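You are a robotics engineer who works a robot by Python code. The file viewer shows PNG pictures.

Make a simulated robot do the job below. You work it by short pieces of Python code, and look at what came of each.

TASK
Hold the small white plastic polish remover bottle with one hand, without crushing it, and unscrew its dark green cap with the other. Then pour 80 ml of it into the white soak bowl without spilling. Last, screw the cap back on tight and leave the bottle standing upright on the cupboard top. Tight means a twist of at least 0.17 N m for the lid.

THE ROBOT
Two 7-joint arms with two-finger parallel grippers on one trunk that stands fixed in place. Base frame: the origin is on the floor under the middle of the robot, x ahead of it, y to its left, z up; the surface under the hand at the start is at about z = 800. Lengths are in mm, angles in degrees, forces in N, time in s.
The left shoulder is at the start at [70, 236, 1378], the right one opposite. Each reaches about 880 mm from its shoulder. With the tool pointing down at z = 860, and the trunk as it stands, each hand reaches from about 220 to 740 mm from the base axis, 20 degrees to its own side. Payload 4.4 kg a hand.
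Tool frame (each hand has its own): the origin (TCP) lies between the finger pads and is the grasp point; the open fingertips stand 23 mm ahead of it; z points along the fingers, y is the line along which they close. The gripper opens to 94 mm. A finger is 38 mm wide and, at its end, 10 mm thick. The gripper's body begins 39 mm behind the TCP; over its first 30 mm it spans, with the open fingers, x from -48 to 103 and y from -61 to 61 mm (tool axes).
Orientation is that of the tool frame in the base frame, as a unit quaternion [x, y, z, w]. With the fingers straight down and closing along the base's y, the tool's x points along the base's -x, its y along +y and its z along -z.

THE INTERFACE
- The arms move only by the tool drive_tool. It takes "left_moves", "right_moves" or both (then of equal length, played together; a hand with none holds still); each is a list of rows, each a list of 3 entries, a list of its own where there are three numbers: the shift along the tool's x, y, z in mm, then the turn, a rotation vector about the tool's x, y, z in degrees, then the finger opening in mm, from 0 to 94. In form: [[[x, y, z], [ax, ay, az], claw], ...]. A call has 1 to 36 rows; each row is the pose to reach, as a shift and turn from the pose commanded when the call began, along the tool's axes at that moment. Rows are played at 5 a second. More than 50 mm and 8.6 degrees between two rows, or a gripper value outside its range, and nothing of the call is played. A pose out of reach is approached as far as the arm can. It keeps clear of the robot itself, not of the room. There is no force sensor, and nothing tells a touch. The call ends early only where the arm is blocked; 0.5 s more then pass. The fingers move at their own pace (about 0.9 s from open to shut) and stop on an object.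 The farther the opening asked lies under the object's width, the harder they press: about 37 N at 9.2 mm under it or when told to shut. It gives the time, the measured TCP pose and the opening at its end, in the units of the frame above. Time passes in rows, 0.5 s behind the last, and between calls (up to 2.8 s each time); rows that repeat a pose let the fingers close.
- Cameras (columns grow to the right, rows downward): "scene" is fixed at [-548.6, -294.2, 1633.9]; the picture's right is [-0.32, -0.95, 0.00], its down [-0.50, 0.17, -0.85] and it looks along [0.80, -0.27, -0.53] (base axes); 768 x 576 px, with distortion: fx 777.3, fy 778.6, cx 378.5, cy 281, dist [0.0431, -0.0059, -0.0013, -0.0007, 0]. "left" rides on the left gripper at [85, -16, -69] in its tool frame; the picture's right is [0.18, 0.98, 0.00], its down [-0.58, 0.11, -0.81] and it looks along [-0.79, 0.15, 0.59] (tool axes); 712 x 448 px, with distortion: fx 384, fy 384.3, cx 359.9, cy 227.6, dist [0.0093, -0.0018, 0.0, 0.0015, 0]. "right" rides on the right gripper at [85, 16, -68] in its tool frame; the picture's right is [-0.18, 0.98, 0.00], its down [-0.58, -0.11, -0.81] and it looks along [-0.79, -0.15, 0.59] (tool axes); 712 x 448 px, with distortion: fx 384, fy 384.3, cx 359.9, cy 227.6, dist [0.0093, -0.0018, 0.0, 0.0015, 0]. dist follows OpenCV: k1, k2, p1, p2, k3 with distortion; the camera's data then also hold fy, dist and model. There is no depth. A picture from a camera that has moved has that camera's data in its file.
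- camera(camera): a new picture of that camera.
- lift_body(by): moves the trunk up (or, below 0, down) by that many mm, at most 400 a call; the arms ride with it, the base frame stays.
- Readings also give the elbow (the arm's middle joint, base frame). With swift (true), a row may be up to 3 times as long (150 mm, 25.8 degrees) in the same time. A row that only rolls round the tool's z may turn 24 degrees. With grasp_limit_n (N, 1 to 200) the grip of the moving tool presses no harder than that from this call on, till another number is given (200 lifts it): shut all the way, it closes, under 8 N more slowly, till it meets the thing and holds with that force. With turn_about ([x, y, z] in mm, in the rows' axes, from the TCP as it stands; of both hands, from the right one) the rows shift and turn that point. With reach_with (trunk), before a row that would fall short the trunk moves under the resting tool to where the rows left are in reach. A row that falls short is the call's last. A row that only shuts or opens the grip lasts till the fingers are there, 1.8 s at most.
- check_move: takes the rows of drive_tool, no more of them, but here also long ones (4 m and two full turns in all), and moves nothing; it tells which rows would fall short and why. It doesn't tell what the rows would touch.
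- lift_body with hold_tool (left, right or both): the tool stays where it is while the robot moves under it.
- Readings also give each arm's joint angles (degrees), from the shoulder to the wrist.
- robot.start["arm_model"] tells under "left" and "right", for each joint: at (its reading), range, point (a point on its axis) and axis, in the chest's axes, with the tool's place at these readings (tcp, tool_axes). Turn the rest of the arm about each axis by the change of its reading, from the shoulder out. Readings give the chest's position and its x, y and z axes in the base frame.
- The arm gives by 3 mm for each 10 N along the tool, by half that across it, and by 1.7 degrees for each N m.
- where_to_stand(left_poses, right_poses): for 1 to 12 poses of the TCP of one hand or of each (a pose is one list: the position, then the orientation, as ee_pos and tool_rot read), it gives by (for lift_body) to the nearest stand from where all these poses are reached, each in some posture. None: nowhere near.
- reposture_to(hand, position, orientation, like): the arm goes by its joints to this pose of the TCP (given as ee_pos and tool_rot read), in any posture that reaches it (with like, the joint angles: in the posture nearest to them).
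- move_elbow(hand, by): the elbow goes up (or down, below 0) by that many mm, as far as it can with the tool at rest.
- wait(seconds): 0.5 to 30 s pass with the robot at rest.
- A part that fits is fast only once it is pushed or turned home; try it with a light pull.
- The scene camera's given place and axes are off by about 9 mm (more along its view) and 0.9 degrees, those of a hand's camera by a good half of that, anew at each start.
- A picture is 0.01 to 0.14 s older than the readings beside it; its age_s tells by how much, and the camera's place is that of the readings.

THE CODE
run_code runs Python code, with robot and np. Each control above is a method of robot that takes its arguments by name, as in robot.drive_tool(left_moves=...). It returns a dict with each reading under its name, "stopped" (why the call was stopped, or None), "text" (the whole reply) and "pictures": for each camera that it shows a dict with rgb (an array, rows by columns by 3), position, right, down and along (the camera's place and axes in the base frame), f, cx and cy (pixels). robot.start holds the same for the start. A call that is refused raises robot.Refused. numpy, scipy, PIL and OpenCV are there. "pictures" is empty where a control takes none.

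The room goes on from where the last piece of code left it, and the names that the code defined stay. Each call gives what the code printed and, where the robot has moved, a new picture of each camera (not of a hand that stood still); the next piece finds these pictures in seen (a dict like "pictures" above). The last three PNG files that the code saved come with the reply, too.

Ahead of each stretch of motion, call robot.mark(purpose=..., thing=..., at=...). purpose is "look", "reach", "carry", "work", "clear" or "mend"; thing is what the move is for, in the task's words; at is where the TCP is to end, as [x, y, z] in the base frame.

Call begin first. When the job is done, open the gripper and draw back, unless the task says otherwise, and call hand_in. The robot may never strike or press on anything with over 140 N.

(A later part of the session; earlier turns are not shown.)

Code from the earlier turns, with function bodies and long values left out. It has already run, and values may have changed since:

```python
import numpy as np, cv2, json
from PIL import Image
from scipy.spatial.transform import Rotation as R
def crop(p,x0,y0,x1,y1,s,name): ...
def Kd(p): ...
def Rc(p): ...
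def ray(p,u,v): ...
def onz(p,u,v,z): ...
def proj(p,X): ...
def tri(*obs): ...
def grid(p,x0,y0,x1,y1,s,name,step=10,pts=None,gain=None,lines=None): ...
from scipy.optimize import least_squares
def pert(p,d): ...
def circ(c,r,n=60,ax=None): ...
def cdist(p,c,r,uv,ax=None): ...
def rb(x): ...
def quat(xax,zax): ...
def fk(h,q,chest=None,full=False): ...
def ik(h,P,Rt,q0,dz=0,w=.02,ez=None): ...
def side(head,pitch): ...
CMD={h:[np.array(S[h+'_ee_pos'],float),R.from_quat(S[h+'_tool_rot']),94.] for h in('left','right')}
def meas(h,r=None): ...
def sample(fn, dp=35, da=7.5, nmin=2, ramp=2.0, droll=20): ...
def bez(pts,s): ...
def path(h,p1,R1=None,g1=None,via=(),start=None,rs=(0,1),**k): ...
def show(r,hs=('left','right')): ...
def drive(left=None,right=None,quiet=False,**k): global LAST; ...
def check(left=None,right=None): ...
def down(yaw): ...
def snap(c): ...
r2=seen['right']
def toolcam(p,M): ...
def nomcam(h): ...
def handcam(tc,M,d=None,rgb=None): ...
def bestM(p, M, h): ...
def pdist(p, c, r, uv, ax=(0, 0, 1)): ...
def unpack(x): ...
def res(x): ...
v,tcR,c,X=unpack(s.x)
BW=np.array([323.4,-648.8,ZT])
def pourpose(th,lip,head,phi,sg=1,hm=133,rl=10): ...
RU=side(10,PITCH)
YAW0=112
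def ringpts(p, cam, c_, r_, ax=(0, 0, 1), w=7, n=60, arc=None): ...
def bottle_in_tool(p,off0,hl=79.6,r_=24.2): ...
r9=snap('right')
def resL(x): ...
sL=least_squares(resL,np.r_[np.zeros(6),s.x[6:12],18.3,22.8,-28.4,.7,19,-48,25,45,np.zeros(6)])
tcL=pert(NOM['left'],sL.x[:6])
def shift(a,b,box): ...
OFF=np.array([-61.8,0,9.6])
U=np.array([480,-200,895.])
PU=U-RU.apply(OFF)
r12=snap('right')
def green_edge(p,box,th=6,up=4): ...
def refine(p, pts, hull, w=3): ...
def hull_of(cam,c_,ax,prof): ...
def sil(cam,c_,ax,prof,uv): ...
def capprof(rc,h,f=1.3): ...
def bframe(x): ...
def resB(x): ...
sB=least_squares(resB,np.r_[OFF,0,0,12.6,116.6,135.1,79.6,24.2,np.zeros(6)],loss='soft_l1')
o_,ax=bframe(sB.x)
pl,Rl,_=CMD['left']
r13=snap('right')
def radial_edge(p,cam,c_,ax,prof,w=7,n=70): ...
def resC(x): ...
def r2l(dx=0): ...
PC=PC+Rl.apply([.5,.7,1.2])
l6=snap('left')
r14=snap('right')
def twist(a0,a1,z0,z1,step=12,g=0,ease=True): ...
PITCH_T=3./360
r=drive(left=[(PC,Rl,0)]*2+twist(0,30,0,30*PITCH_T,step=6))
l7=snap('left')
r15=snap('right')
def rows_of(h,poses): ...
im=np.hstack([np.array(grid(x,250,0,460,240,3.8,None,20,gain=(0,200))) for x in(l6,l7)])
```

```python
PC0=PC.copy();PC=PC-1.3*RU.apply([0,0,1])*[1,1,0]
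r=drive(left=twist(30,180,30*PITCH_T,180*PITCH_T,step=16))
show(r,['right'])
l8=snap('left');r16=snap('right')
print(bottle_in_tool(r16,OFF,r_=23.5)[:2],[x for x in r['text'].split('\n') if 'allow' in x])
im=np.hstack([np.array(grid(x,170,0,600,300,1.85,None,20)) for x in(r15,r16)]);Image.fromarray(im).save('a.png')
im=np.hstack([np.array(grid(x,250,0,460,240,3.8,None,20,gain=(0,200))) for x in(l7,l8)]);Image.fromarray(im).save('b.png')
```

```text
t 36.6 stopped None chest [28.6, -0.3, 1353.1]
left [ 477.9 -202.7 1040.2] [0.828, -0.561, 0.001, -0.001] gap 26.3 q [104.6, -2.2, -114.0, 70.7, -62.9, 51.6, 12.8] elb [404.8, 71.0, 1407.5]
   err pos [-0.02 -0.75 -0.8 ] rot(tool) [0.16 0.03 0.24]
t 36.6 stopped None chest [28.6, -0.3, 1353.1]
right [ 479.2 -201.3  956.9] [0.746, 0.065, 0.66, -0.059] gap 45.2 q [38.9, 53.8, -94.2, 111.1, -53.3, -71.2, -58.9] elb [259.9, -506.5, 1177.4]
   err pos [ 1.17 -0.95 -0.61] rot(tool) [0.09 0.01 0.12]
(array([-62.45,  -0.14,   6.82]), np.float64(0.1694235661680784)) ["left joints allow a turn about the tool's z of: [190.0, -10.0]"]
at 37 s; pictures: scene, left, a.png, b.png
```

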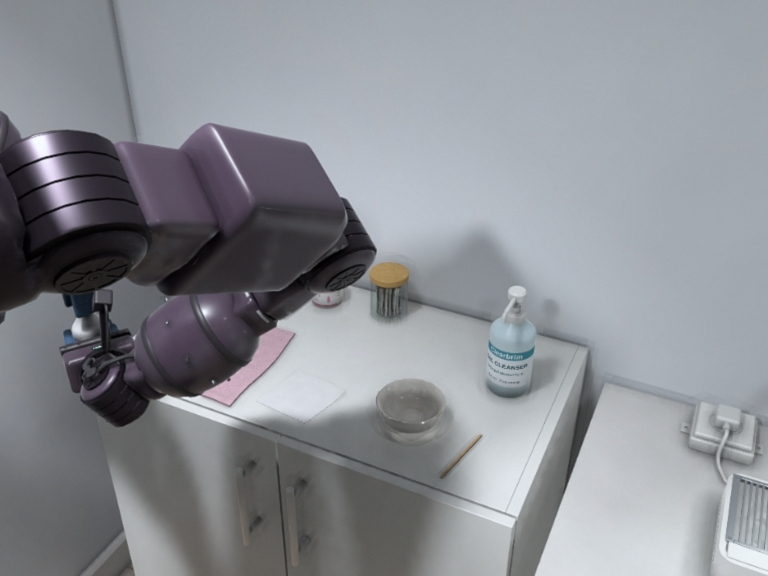

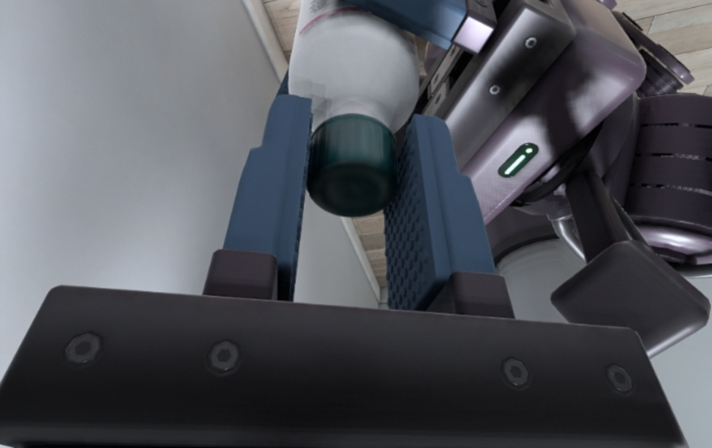

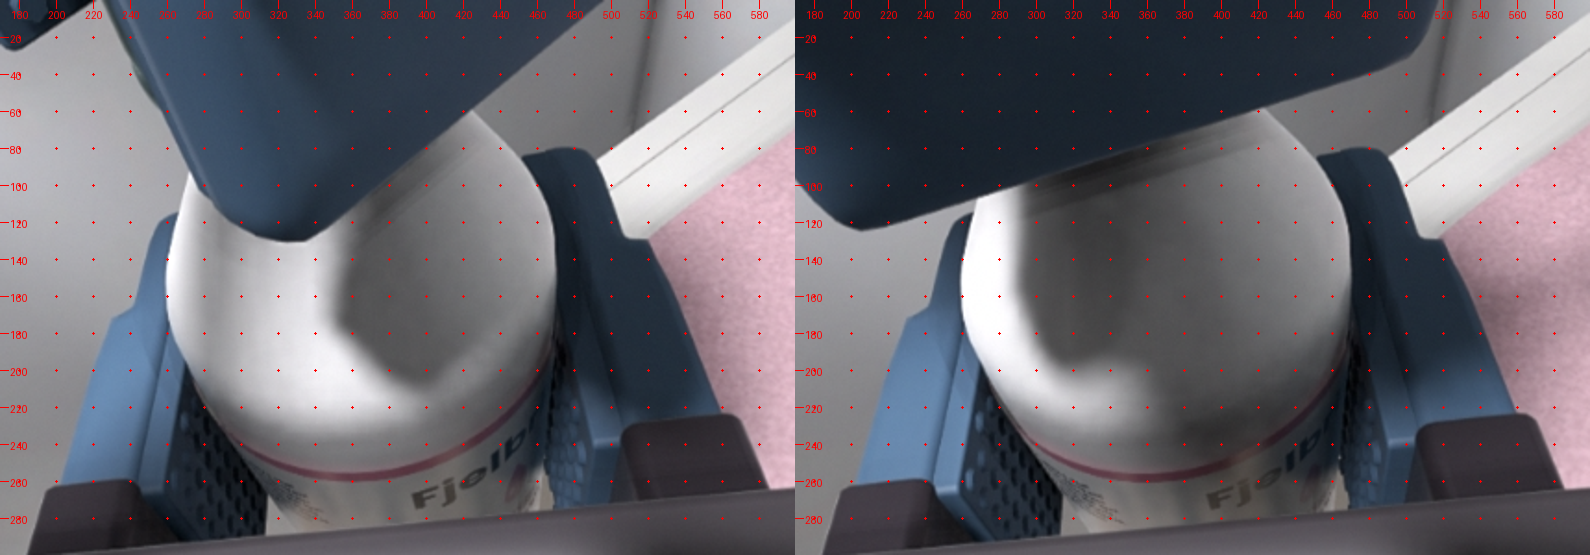

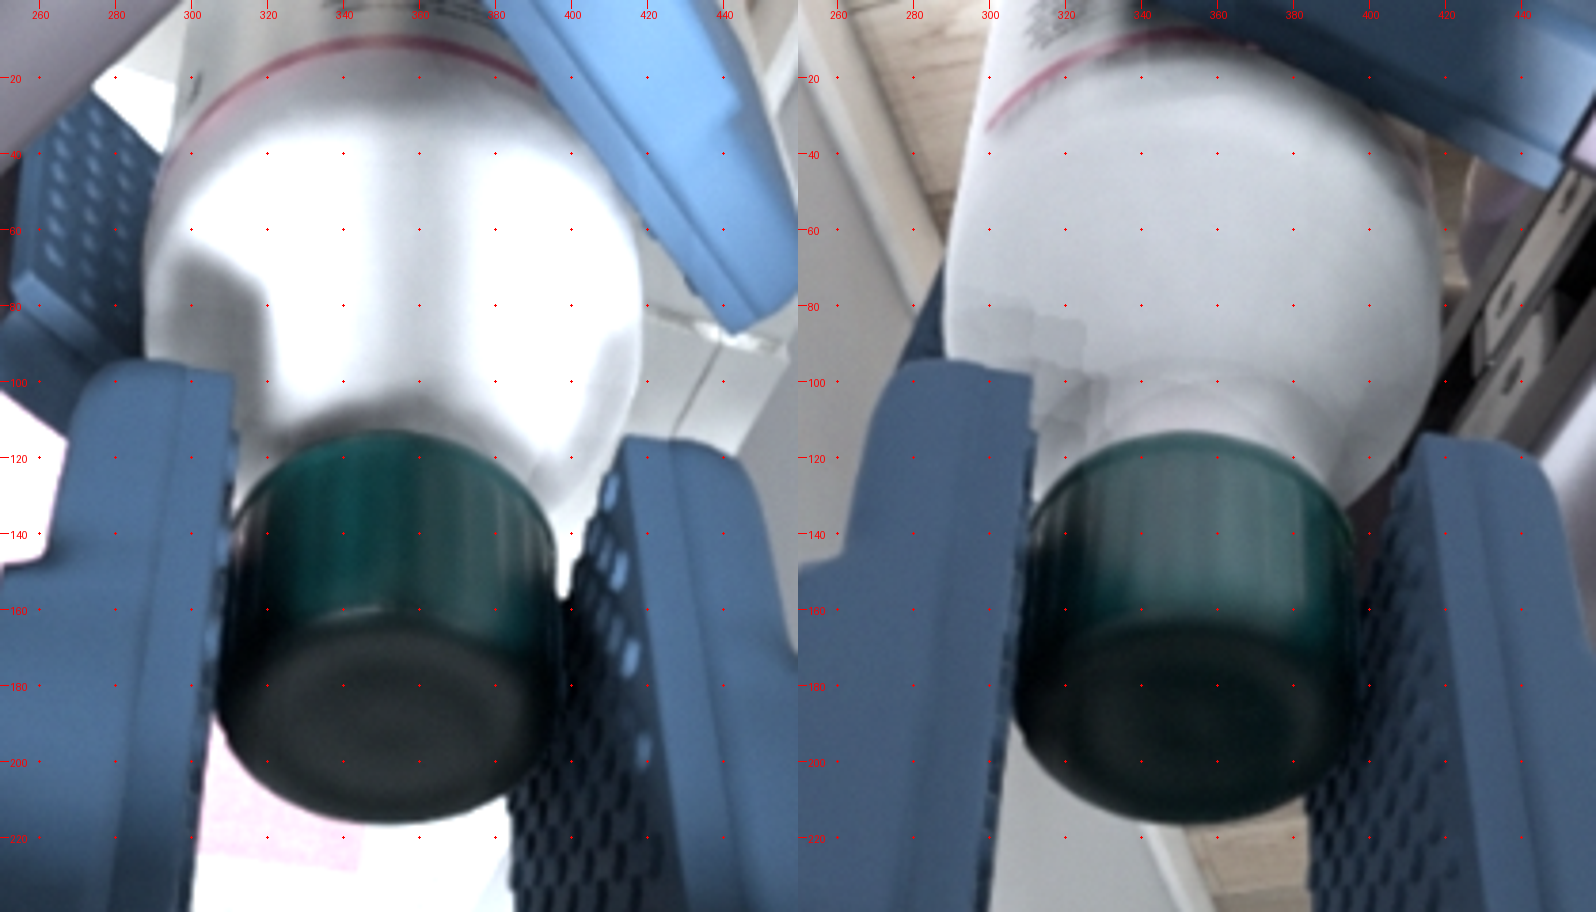

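```python
check(left=twist(180,345,1.5,2.9,step=11,ease=False))
print('fingers r15->r16',shift(r15,r16,(205,240,260,285)),shift(r15,r16,(530,200,590,255)))
def ring_left(p,z0=65.):
    uv=ringpts(p,tcL,np.array([0,0,z0]),23.5,(0,0,-1),6,120);uv=uv[uv[:,1]>3]
    f=least_squares(lambda x:np.r_[pdist(tcL,[x[0],x[1],x[2]],23.5,uv,(0,0,1)),x[0]/.05],[0,0,z0],loss='soft_l1',f_scale=.5);return f.x,len(uv)
for p in(l6,l7,l8):print(ring_left(p))
```

```text
left hand would fall short: row 15 (row 15: the arm would meet the robot's body; short by 0.0 mm and 5.0 degrees; another posture of the arm reaches the last pose; with reach_with the robot looks for a place from which the rows are in reach)
fingers r15->r16 (array([-0.18,  0.38]), 0.909) (array([0.23, 0.  ]), 0.98)
(array([-0.  , -1.21, 63.57]), 67)
(array([-0.02, -0.62, 65.36]), 80)
(array([ 0.  , -1.33, 65.57]), 76)
at 37 s; pictures: scene
```

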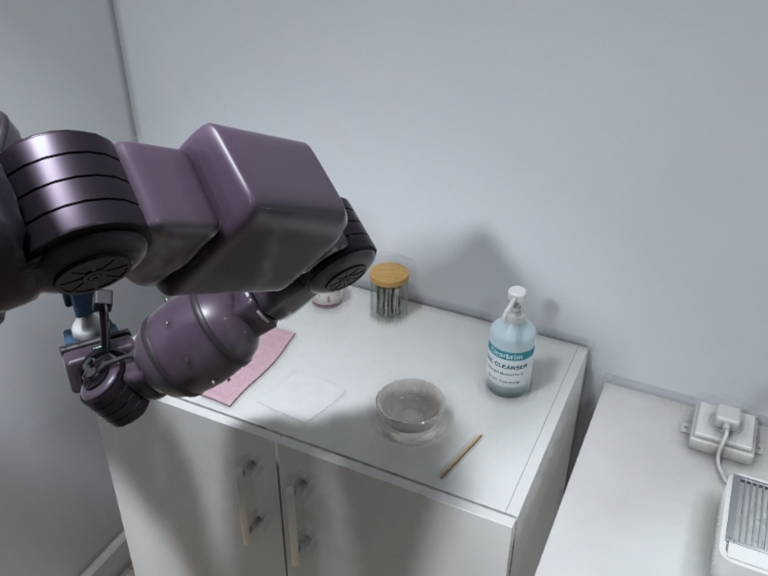

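```python
T=twist(180,330,1.5,3.0,step=16);T.append((PC+[0,0,5],down(YAW0+330),0))
r=drive(left=T)
show(r,['right'])
l9=snap('left');r17=snap('right')
print(bottle_in_tool(r17,OFF,r_=23.5)[:2],ring_left(l9,67),[x for x in r['text'].split('\n') if 'allow' in x])
im=np.hstack([np.array(grid(x,170,0,600,300,1.85,None,20)) for x in(r16,r17)]);Image.fromarray(im).save('a.png')
im=np.hstack([np.array(grid(x,250,0,460,240,3.8,None,20,gain=(0,230))) for x in(l8,l9)]);Image.fromarray(im).save('b.png')
```

```text
t 39.4 stopped None chest [30.0, 0.1, 1351.2]
left [ 478.2 -201.8 1044.6] [0.756, 0.655, 0.001, -0.001] gap 26.3 q [105.7, -1.9, -114.1, 71.4, -61.8, 51.5, 162.7] elb [405.0, 70.5, 1410.8]
   err pos [0.28 0.15 0.1 ] rot(tool) [0.01 0.16 0.19]
t 39.4 stopped None chest [30.0, 0.1, 1351.2]
right [ 478.1 -201.7  957.1] [0.745, 0.067, 0.661, -0.058] gap 45.2 q [39.0, 54.0, -94.1, 111.7, -53.0, -71.3, -59.5] elb [261.2, -506.6, 1174.5]
   err pos [ 0.07 -1.35 -0.41] rot(tool) [ 0.15  0.15 -0.14]
(array([-62.79,  -0.16,   7.01]), np.float64(0.17985515081086986)) (array([ 0.  , -2.09, 64.23]), 46) ["left joints allow a turn about the tool's z of: [340.0, 0.0]"]
at 39 s; pictures: scene, left, a.png, b.png
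```

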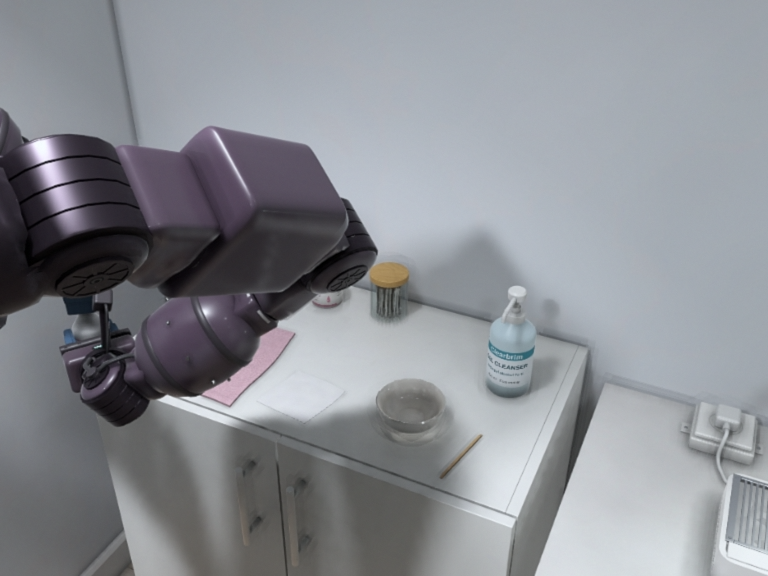

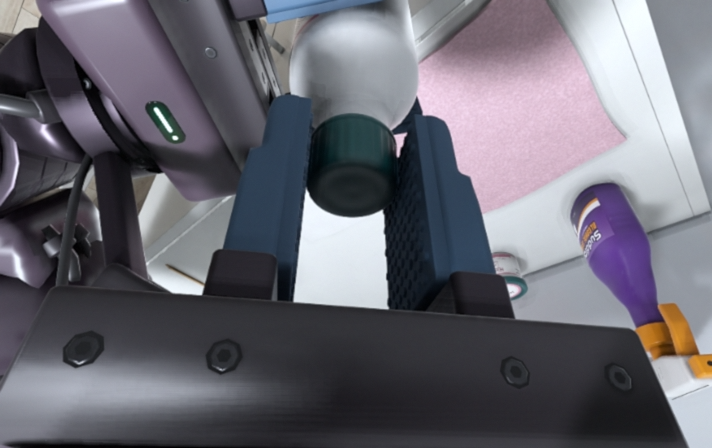

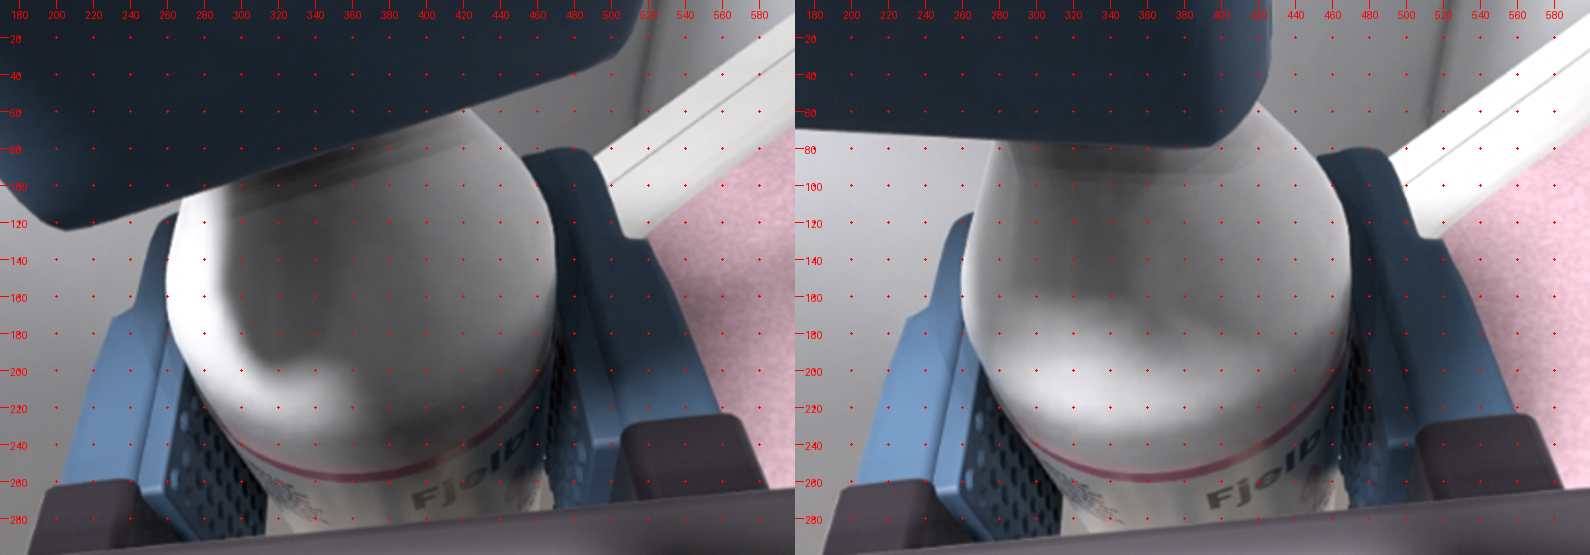

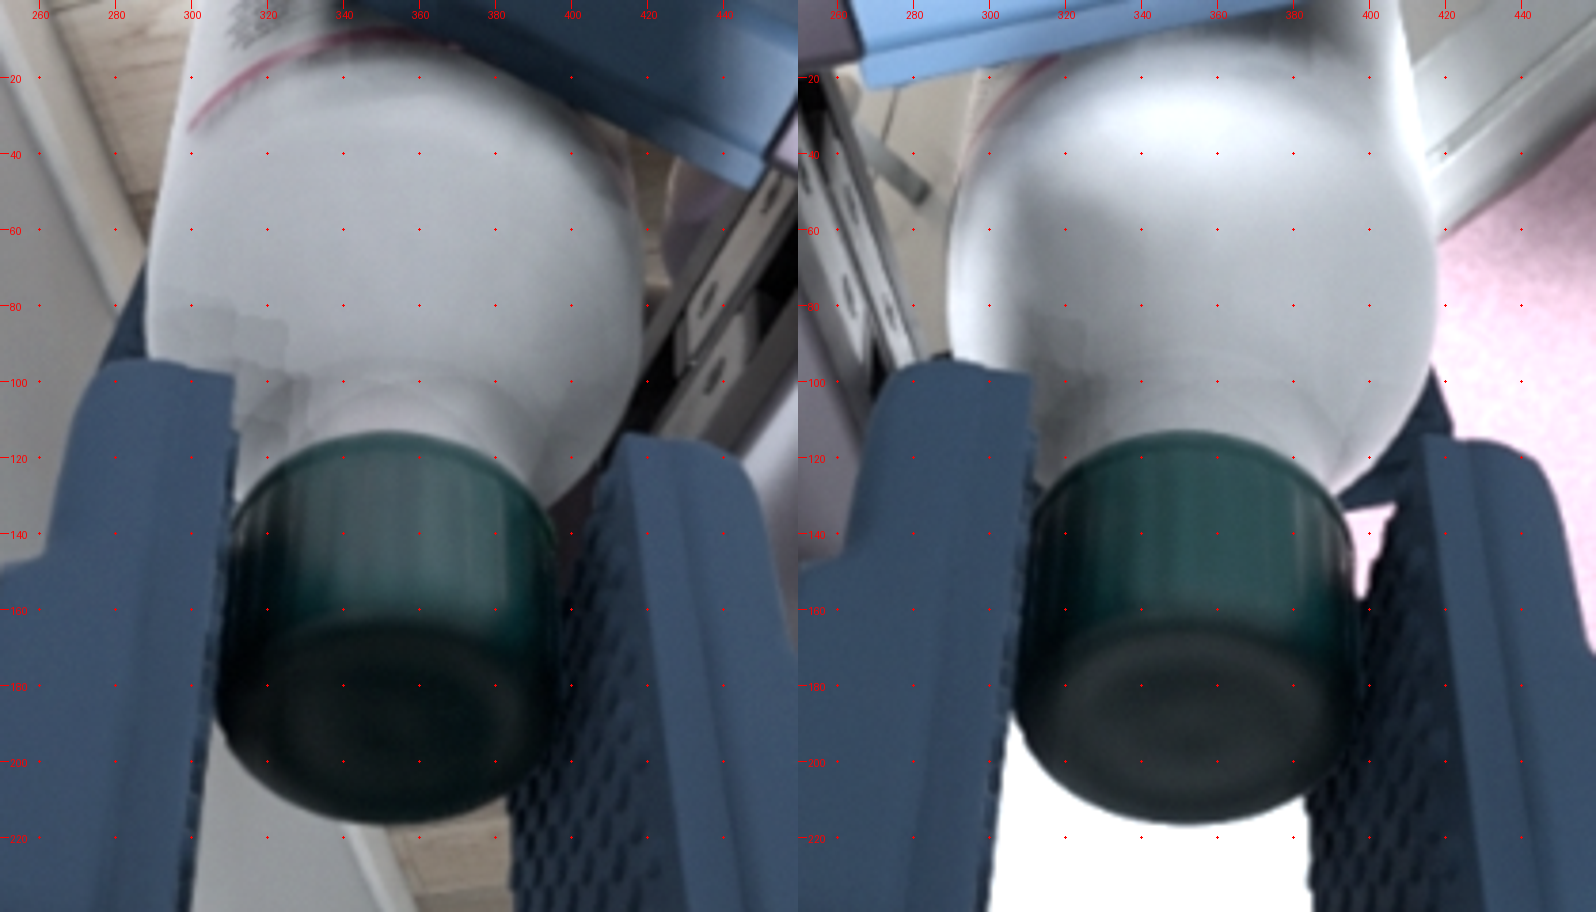

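```python
r=drive(left=[(PC+[0,0,6.5],down(YAW0+330),0),(PC+[0,0,8],down(YAW0+330),0)])
show(r,['right'])
l10=snap('left');r18=snap('right')
print('L: right hand',shift(l9,l10,(130,85,200,155)),'screw',shift(l9,l10,(195,38,225,68)),'cloth',shift(l9,l10,(560,100,650,170)),'cap',shift(l9,l10,(320,190,385,230)))
print('R: bg',shift(r17,r18,(590,5,690,70)),'label',shift(r17,r18,(385,245,440,280)))
im=np.hstack([np.array(grid(x,170,0,600,300,1.85,None,20)) for x in(r17,r18)]);Image.fromarray(im).save('a.png')
im=np.hstack([np.array(grid(x,250,0,460,240,3.8,None,20,gain=(0,230))) for x in(l9,l10)]);Image.fromarray(im).save('b.png')
```

```text
t 40.0 stopped None chest [30.2, 0.1, 1351.1]
left [ 477.2 -201.  1046.6] [0.756, 0.655, -0.001, -0.001] gap 26.3 q [105.9, -1.7, -114.0, 71.5, -61.8, 51.6, 162.6] elb [405.0, 68.8, 1411.6]
   err pos [-0.72  0.95 -0.9 ] rot(tool) [ 0.16 -0.01  0.19]
t 40.0 stopped None chest [30.2, 0.1, 1351.1]
right [ 478.2 -201.7  956.9] [0.746, 0.067, 0.661, -0.057] gap 45.2 q [39.0, 54.0, -94.1, 111.7, -53.0, -71.3, -59.5] elb [261.2, -506.6, 1174.5]
   err pos [ 0.17 -1.35 -0.61] rot(tool) [ 0.06  0.07 -0.21]
L: right hand (array([ 0.74, -4.37]), 0.997) screw (array([ 0.09, -4.3 ]), 0.998) cloth (array([-0.66, -2.11]), 0.996) cap (array([-0.22, -0.07]), 1.0)
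R: bg (array([ 0.2 , -0.25]), 0.996) label (array([-0.  ,  0.02]), 0.996)
at 40 s; pictures: scene, a.png, b.png
```

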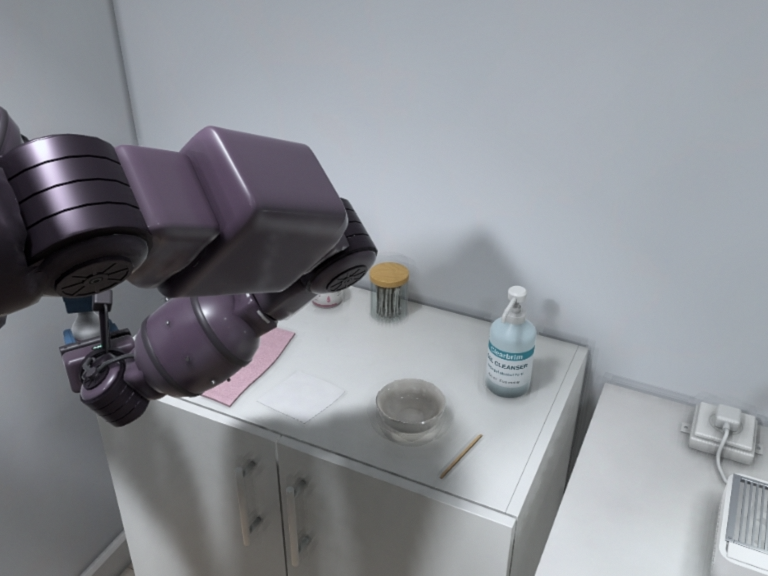

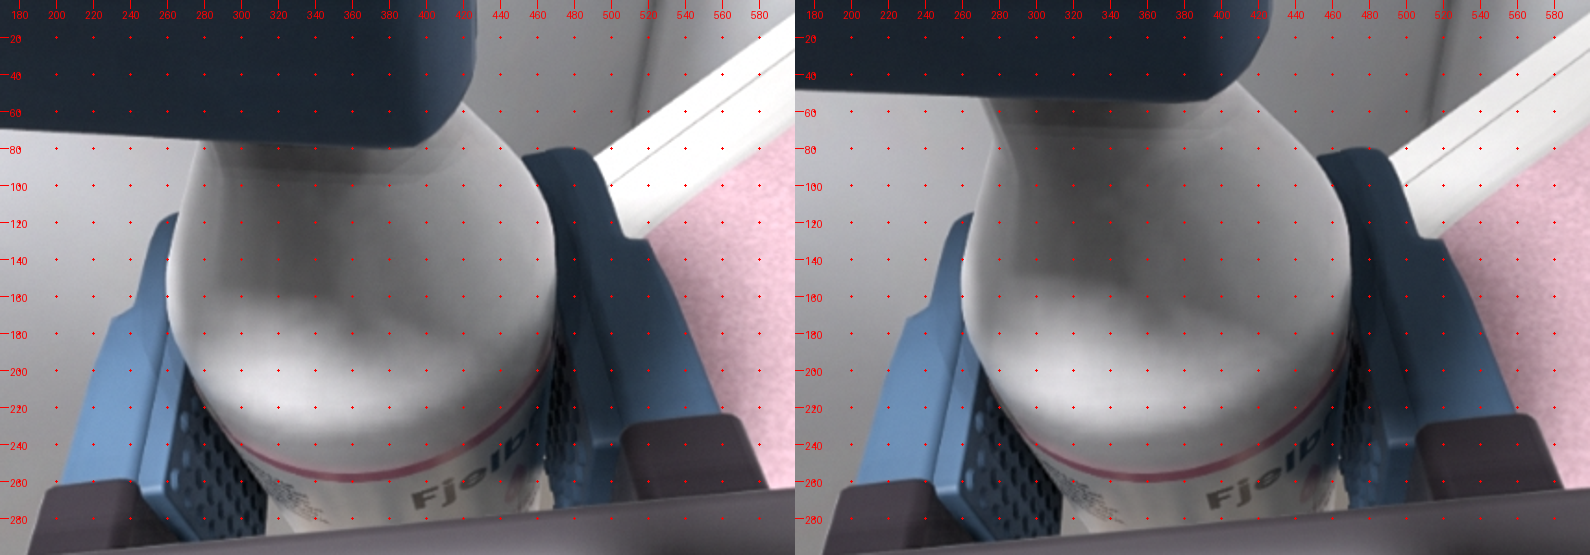

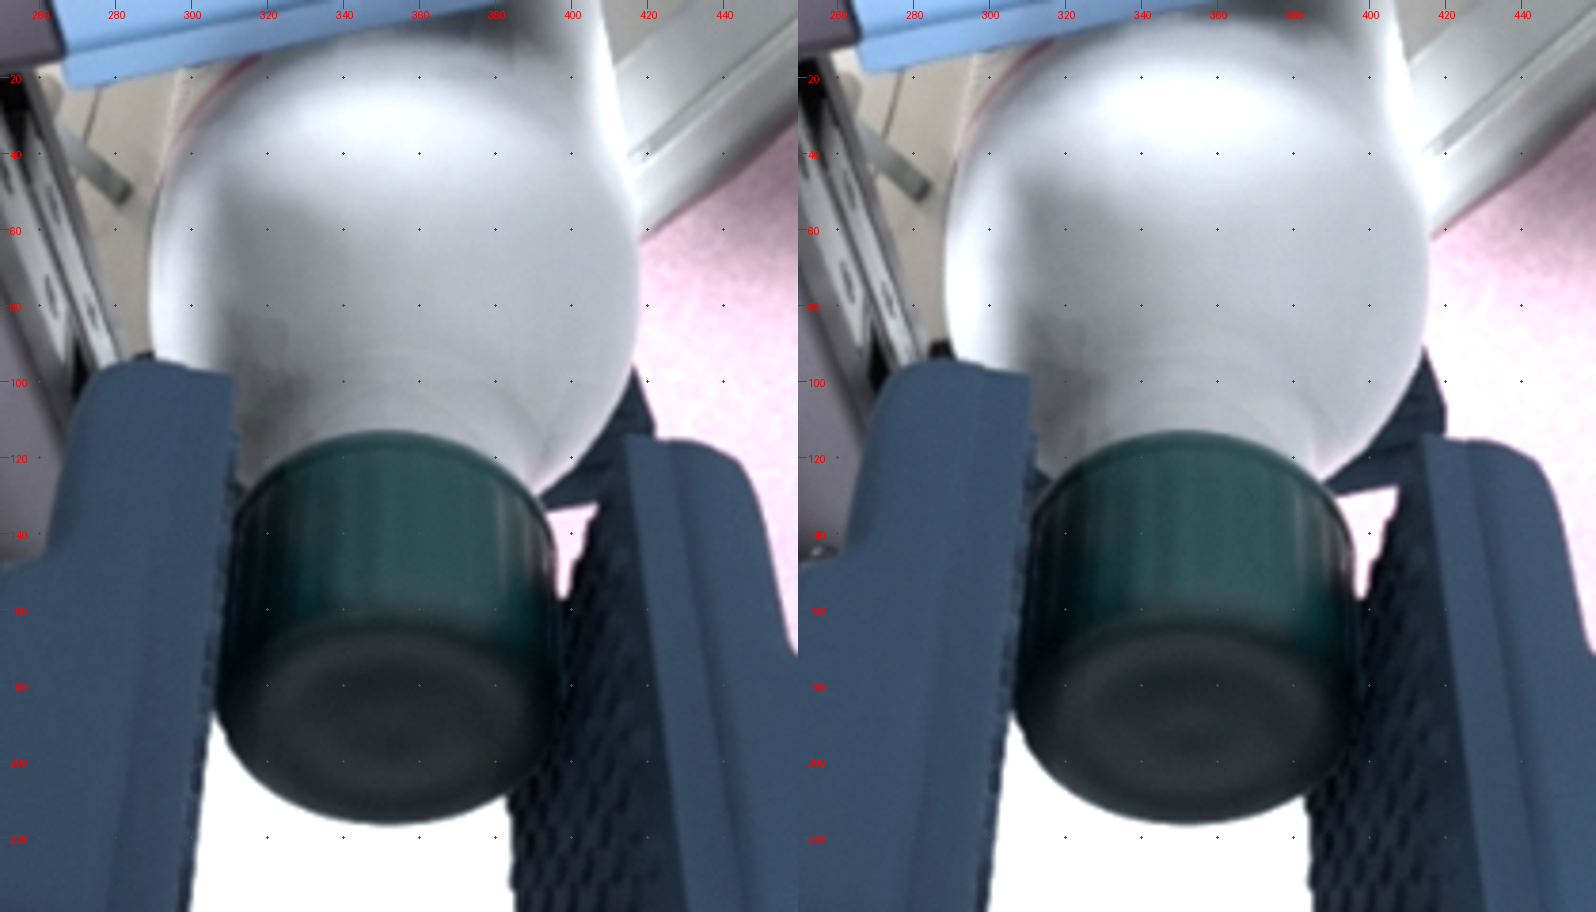

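```python
for a in(330,315,305,295,285):
    for dz in(50,):
        cam=handcam(tcL,(PC+[0,0,dz],down(YAW0+a)),sL.x[20:26])
        P=proj(cam,circ(BW+[0,0,40],55,40));print(a,dz,P.min(0),P.max(0),'lip',proj(cam,BW+[-10,0,90]),'mouth now',proj(cam,U+[-2,0,133]))
```

```text
330 50 [214.   243.43] [285.39 279.58] lip [[237.95 291.31]] mouth now [[355.25  78.31]]
315 50 [293.5  254.21] [360.57 287.64] lip [[319.49 300.65]] mouth now [[353.78  78.15]]
305 50 [343.89 254.89] [410.83 288.15] lip [[372.17 301.66]] mouth now [[352.8   78.25]]
295 50 [393.76 250.47] [462.57 284.87] lip [[425.27 298.65]] mouth now [[351.85  78.5 ]]
285 50 [444.46 240.56] [517.4  277.52] lip [[480.36 291.34]] mouth now [[350.97  78.89]]
at 40 s; pictures: none, as the robot has not moved
```

```python
free=np.ones((448,712),np.uint8)
cv2.fillPoly(free,[np.array([(0,375),(48,284),(200,290),(210,245),(222,245),(245,146),(260,143),(270,93),(312,93),(330,110),(380,110),(412,110),(447,115),(474,175),(497,270),(510,274),(518,316),(636,325),(711,440),(711,447),(0,447)])],0)
dist_=cv2.distanceTransform(np.pad(free,1),cv2.DIST_L2,5)[1:-1,1:-1]
tg=np.vstack([circ(BW+[0,0,40],56,24),BW+[-15,-5,115],BW+[0,0,90]])
R330=down(YAW0+330);PW=PC+[5,-12,62];best=[]
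for rx in range(-36,37,2):
  for ry in range(-36,37,2):
    for rz in(0,6,12):
        Rr=R330*R.from_rotvec(np.radians([rx,ry,rz]));P=proj(handcam(tcL,(PW,Rr)),tg)
        if (P<0).any() or (P[:,0]>711).any() or (P[:,1]>447).any():continue
        m=dist_[P[:,1].astype(int),P[:,0].astype(int)].min()
        if m>12:best.append((round(np.linalg.norm([rx,ry,rz]),1),rx,ry,rz,round(float(m)),P.mean(0).round(0)))
best.sort(key=lambda b_:b_[0])
for b_ in best[:8]:print(b_,(R330*R.from_rotvec(np.radians(b_[1:4]))).apply([0,0,1]))
```

```text
(np.float64(23.3), -20, -12, 0, 13, array([178., 205.])) [ 0.31 -0.25 -0.92]
(np.float64(24.1), -18, -16, 0, 13, array([184., 178.])) [ 0.26 -0.31 -0.91]
(np.float64(24.2), -22, -10, 0, 17, array([172., 220.])) [ 0.35 -0.22 -0.91]
(np.float64(24.4), -20, -14, 0, 17, array([177., 193.])) [ 0.3  -0.28 -0.91]
(np.float64(25.1), -22, -12, 0, 21, array([171., 208.])) [ 0.34 -0.25 -0.91]
(np.float64(25.5), -18, -18, 0, 17, array([184., 166.])) [ 0.26 -0.34 -0.9 ]
(np.float64(25.6), -20, -16, 0, 21, array([177., 181.])) [ 0.3  -0.31 -0.9 ]
(np.float64(25.6), -16, -20, 0, 13, array([191., 151.])) [ 0.22 -0.37 -0.9 ]
at 40 s; pictures: none, as the robot has not moved
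```

```python
robot.mark(purpose='carry',thing='dark green cap',at=(PC+[0,0,42]).round(0).tolist())
r=drive(left=path('left',PC+[0,0,42],R330,0,dp=13))
l11=snap('left');r19=snap('right')
grid(l11,280,0,430,150,7,'a.png',10)
grid(r19,200,0,500,300,3.5,'b.png',20)
```

```text
t 41.3 stopped None chest [30.2, 0.2, 1351.1]
left [ 477.5 -201.4 1080.5] [0.756, 0.655, -0.001, -0.001] gap 26.3 q [109.0, 0.6, -112.0, 74.0, -60.3, 53.4, 162.6] elb [407.3, 74.8, 1435.5]
   err pos [-0.42  0.55 -1.  ] rot(tool) [ 0.16 -0.01  0.19]
at 41 s; pictures: scene, left, a.png, b.png
```

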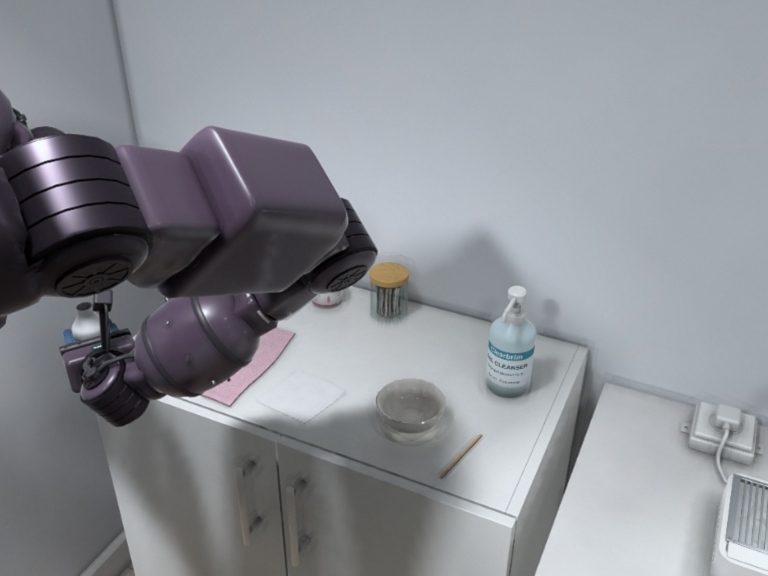

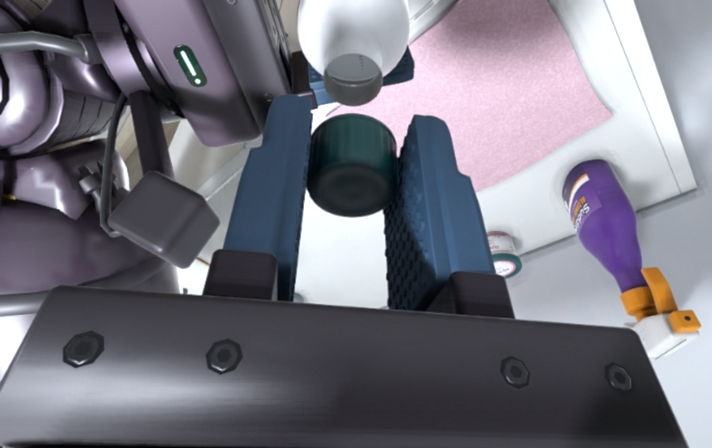

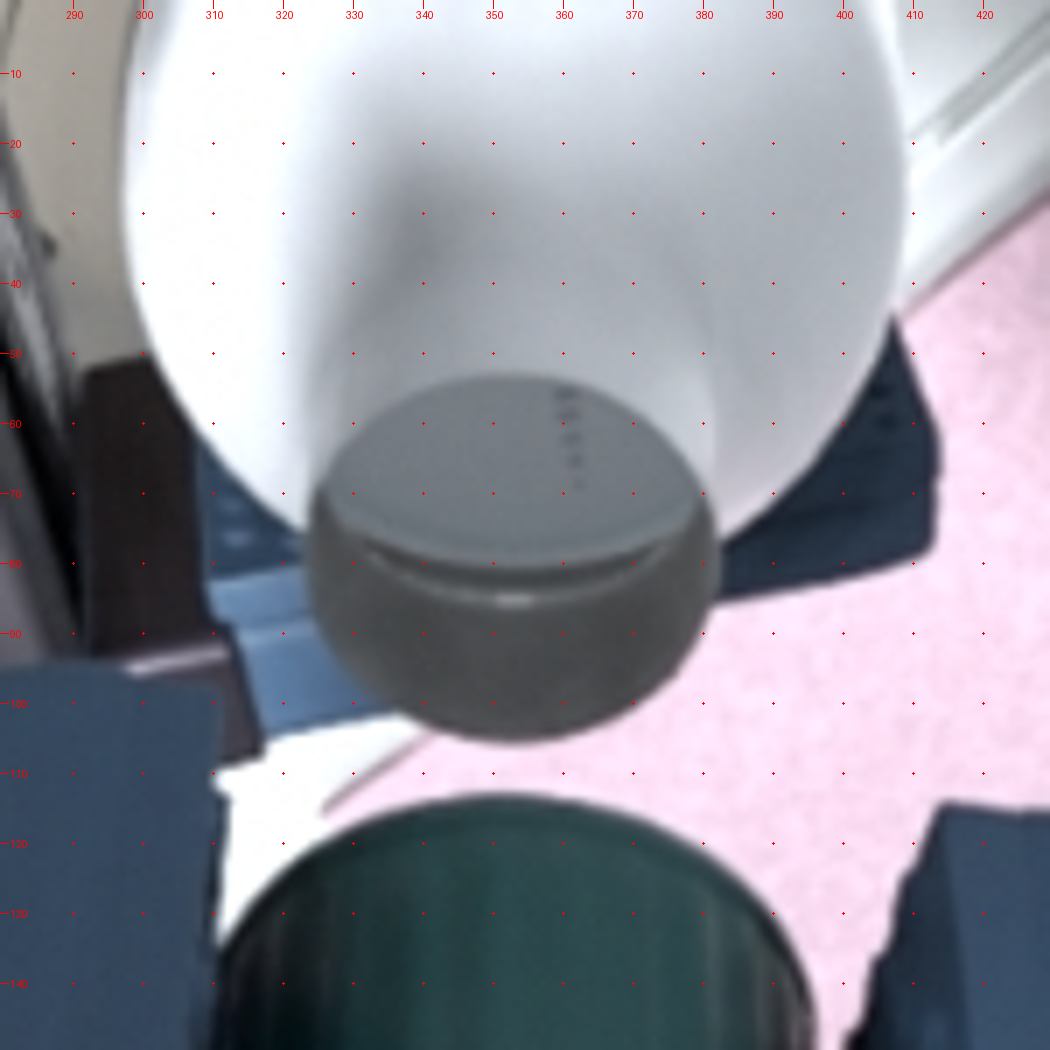

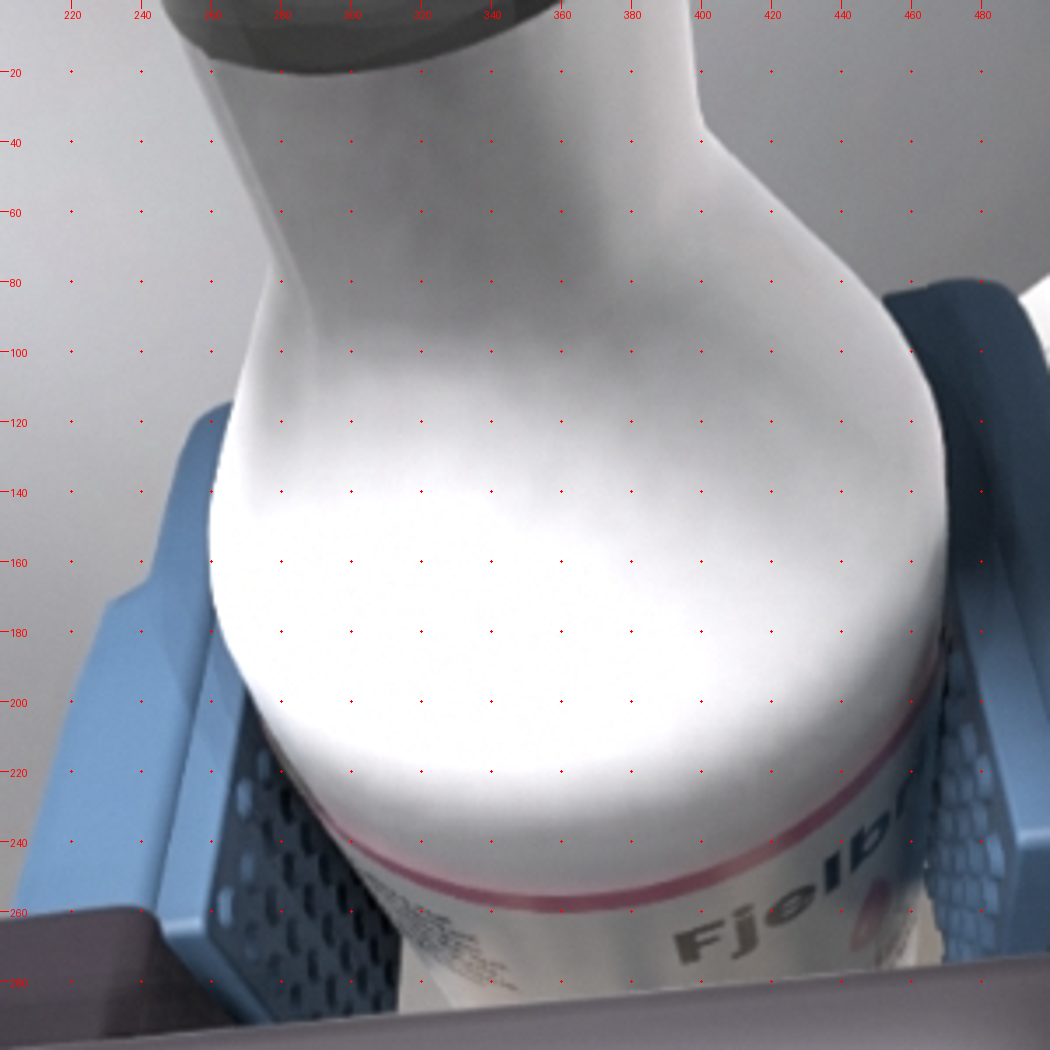

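```python
mR=np.array([(247,1),(252,9),(260,16),(275,19.5),(290,20.7),(310,18.5),(330,13.2),(345,7.3),(357,1)],float);mR=refine(r19,mR,mR,2)
th_=np.linspace(0,2*np.pi,28,endpoint=False);mL=np.c_[352.8+29.6*np.cos(th_),79.3+26.3*np.sin(th_)];mL=refine(l11,mL,mL,2)
uvR=bottle_in_tool(r19,OFF,r_=23.5)[2]
sR1=np.array([(277,80),(273,92),(269,104),(265,117),(261.5,132),(259.5,150),(261,170),(265,185),(271,198),(280,214),(290,231),(300,247)],float)
sR2=np.array([(403,38),(412,46),(424,57),(436,69),(447,81),(456,93),(464,107),(468.5,122),(470,140),(469.5,160),(468,180)],float)
nR=np.array([(252,12),(260,32),(268,52),(275,70)],float);nR2=np.array([(396,3),(397.3,15),(399,28)],float)
sR1,sR2,nR,nR2=[refine(r19,a,a,2.5) for a in(sR1,sR2,nR,nR2)]
sL1=np.array([(299,3),(297.5,15),(297.3,30),(300,45),(305,57),(313,68),(321,75)],float);sL2=np.array([(405.5,3),(408,15),(409,30),(406,47),(400,60),(392,70),(384,76)],float)
sL1,sL2=[refine(l11,a,a,2) for a in(sL1,sL2)]
def bprof(br,h1,h2,rn,bul):
    u=np.linspace(0,1,12);return [(br,20)]+list(zip(br+(rn-br)*(bul*u**2+(1-bul)*u),h1+(h2-h1)*u))
CL11=tuple(CMD['left'])
def resP(x):
    o_,ax=bframe(x);br,h1,h2,rn,bul,hm,hl=x[5:12];pf_=bprof(br,h1,h2,rn,bul)
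    cl=toolcam(handcam(tcL,CL11[:2],x[12:18]),(PU,RU))
    out=list(pdist(tcR,o_+ax*hm,rn,mR,ax))+list(pdist(cl,o_+ax*hm,rn,mL,ax)/.7)+list(pdist(tcR,o_+ax*hl,br+.1,uvR,ax)/1.5)
    out+=list(sil(tcR,o_,ax,pf_,np.vstack([sR1,sR2])))+list(sil(cl,o_,ax,pf_,np.vstack([sL1,sL2]))/.7)+list(sil(tcR,o_,ax,[(rn,h2),(rn,hm)],np.vstack([nR,nR2])))
    out+=list((x[12:18]-sB.x[10:16])/[1,1,1,.25,.25,.25])+[(o_+ax*62)[1]/.3,x[4]/.5,x[3]/1.,(hl-79.7)/.1,(br-23.6)/.4,(hm-133.5)/1.5]
    return np.array(out)
sP=least_squares(resP,np.r_[-62.7,0,7,0,0,23.5,92,113,11.5,.5,133,79.7,sB.x[10:16]],loss='soft_l1');print(sP.x,sP.cost,len(sP.fun));print(np.sqrt(np.diag(np.linalg.inv(sP.jac.T@sP.jac)))[:12])
o_,ax=bframe(sP.x);print('mouth in right tool',o_+ax*sP.x[10],'base',PU+RU.apply(o_+ax*sP.x[10]),'axis',RU.apply(ax))
pf_=bprof(*sP.x[5:10]);print(np.round(pf_,1).tolist())
grid(r19,200,0,500,300,3.5,'b.png',20,pts=np.vstack([hull_of(tcR,o_,ax,pf_)[0][::2],proj(tcR,circ(o_+ax*sP.x[10],sP.x[8],80,ax)),proj(tcR,circ(o_+ax*sP.x[7],sP.x[8],60,ax))]))
print(sP.fun.round(1))
```

```text
[-64.89  -0.49   7.37  -0.65   0.25  23.56  92.36 112.65  10.92  -0.08 125.98  79.71   1.57   1.62  -0.45   0.22   0.11   0.  ] 33.53953593053528 130
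Traceback (most recent call last):
  File "code48", line 21, in <module>
    sP=least_squares(resP,np.r_[-62.7,0,7,0,0,23.5,92,113,11.5,.5,133,79.7,sB.x[10:16]],loss='soft_l1');print(sP.x,sP.cost,len(sP.fun));print(np.sqrt(np.diag(np.linalg.inv(sP.jac.T@sP.jac)))[:12])
                                                                                                                                                              ~~~~~~~~~~~~~^^^^^^^^^^^^^^^^^
numpy.linalg.LinAlgError: Singular matrix
at 41 s; pictures: none, as the robot has not moved
```

```python
def bprof(br,h1,h2,rn,f):
    hc=h1+(h2-h1)*f
    return [(br,20)]+[tuple(bez([(br,h1),(br,hc),(rn,h2)],u)) for u in np.linspace(0,1,14)]
def resP(x):
    o_,ax=bframe(x);br,h1,h2,rn,bul,hm,hl=x[5:12];pf_=bprof(br,h1,h2,rn,bul)
    cl=toolcam(handcam(tcL,CL11[:2],x[12:18]),(PU,RU))
    out=list(pdist(tcR,o_+ax*hm,rn,mR,ax))+list(pdist(cl,o_+ax*hm,rn,mL,ax)/.7)+list(pdist(tcR,o_+ax*hl,br+.1,uvR,ax)/1.5)
    out+=list(sil(tcR,o_,ax,pf_,np.vstack([sR1,sR2])))+list(sil(cl,o_,ax,pf_,np.vstack([sL1,sL2]))/.7)+list(sil(tcR,o_,ax,[(rn,h2),(rn,hm)],np.vstack([nR,nR2])))
    out+=list((x[12:18]-sB.x[10:16])/[1,1,1,.25,.25,.25])+[(o_+ax*62)[1]/.3,x[4]/.5,x[3]/1.,(hl-79.7)/.1,(br-23.6)/.4,(o_[0]+63)/1]
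    return np.array(out)
sP=least_squares(resP,np.r_[-62.7,0,7,0,0,23.5,88,113,11,.3,126,79.7,sB.x[10:16]],loss='soft_l1');print(sP.x,sP.cost,len(sP.fun));print(np.sqrt(np.diag(np.linalg.pinv(sP.jac.T@sP.jac)))[:12])
o_,ax=bframe(sP.x);print('mouth in right tool',o_+ax*sP.x[10],'base',PU+RU.apply(o_+ax*sP.x[10]),'axis',RU.apply(ax))
pf_=bprof(*sP.x[5:10]);print(np.round(pf_,1).tolist())
grid(r19,200,0,500,300,3.5,'b.png',20,pts=np.vstack([hull_of(tcR,o_,ax,pf_)[0][::2],proj(tcR,circ(o_+ax*sP.x[10],sP.x[8],80,ax)),proj(tcR,circ(o_+ax*sP.x[7],sP.x[8],60,ax))]))
print(sP.fun.round(1))
c2=c['2'];Bb=np.array([507,-740.9,800.])
grid(r2,300,0,460,200,5,'a.png',10,pts=np.vstack([hull_of(c2,Bb,[0,0,1],[(sP.x[5]-2,0),(sP.x[5],2)]+pf_)[0]]))
```

```text
[-64.21  -0.42   6.74  -0.72   0.25  23.47  91.9  112.17  10.86  -0.18 125.4   79.69   1.27   1.18  -0.73   0.28   0.1    0.  ] 30.070029386066942 130
code49:12: RuntimeWarning: invalid value encountered in sqrt
  sP=least_squares(resP,np.r_[-62.7,0,7,0,0,23.5,88,113,11,.3,126,79.7,sB.x[10:16]],loss='soft_l1');print(sP.x,sP.cost,len(sP.fun));print(np.sqrt(np.diag(np.linalg.pinv(sP.jac.T@sP.jac)))[:12])
[0.69 0.26 0.84 0.33 0.14 0.19 0.56 0.55 0.09  nan 0.58 0.1 ]
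mouth in right tool [60.44  0.12 -6.98] base [ 478.49 -200.39 1018.35] axis [ 0.01 -0.    1.  ]
[[23.5, 20.0], [23.5, 91.9], [23.4, 91.5], [23.2, 91.4], [22.8, 91.7], [22.3, 92.3], [21.6, 93.2], [20.8, 94.4], [19.8, 96.0], [18.7, 97.9], [17.4, 100.1], [16.0, 102.6], [14.4, 105.5], [12.7, 108.7], [10.9, 112.2]]
[-1.8  0.6  1.3  0.1  0.2  0.  -0.1 -0.3 -2.1  0.9  2.1 -0.1  0.2 -0.3 -0.4 -0.3 -0.2 -0.2 -0.4  2.1  0.1  0.3  0.2  0.7  0.5  1.3  0.9  0.3 -0.  -0.2 -0.3
 -0.4 -0.  -0.  -0.   0.2  0.3  0.7  0.7  0.6  0.5  0.4  0.4  0.4  0.4  0.3  0.2  0.1  0.1  0.1  0.  -0.1 -0.  -0.  -0.  -0.1 -0.1 -0.1 -0.1 -0.1 -0.1 -0.2
 -0.2 -0.  -0.1 -0.1 -0.1 -0.1 -0.  -0.2 -0.2 -0.2 -0.4 -0.6 -3.  -1.2  0.5  0.6  0.7 -0.6 -1.9 -1.6 -0.7  1.1  2.3  2.9  0.1  0.1  0.5  1.1  1.  -0.3 -1.9
 -2.  -1.3  0.6  0.7  0.6  0.1 -1.1 -0.9 -0.5 -0.4  0.4 -0.9  0.1 -0.3  0.6  0.3  0.6  1.  -2.1 -0.3 -0.3 -0.2 -0.1 -0.1  0.   1.2 -0.6 -0.4  1.1  0.2  0.
 -0.5  0.5 -0.7 -0.1 -0.3 -1.2]
at 41 s; pictures: b.png, a.png
```

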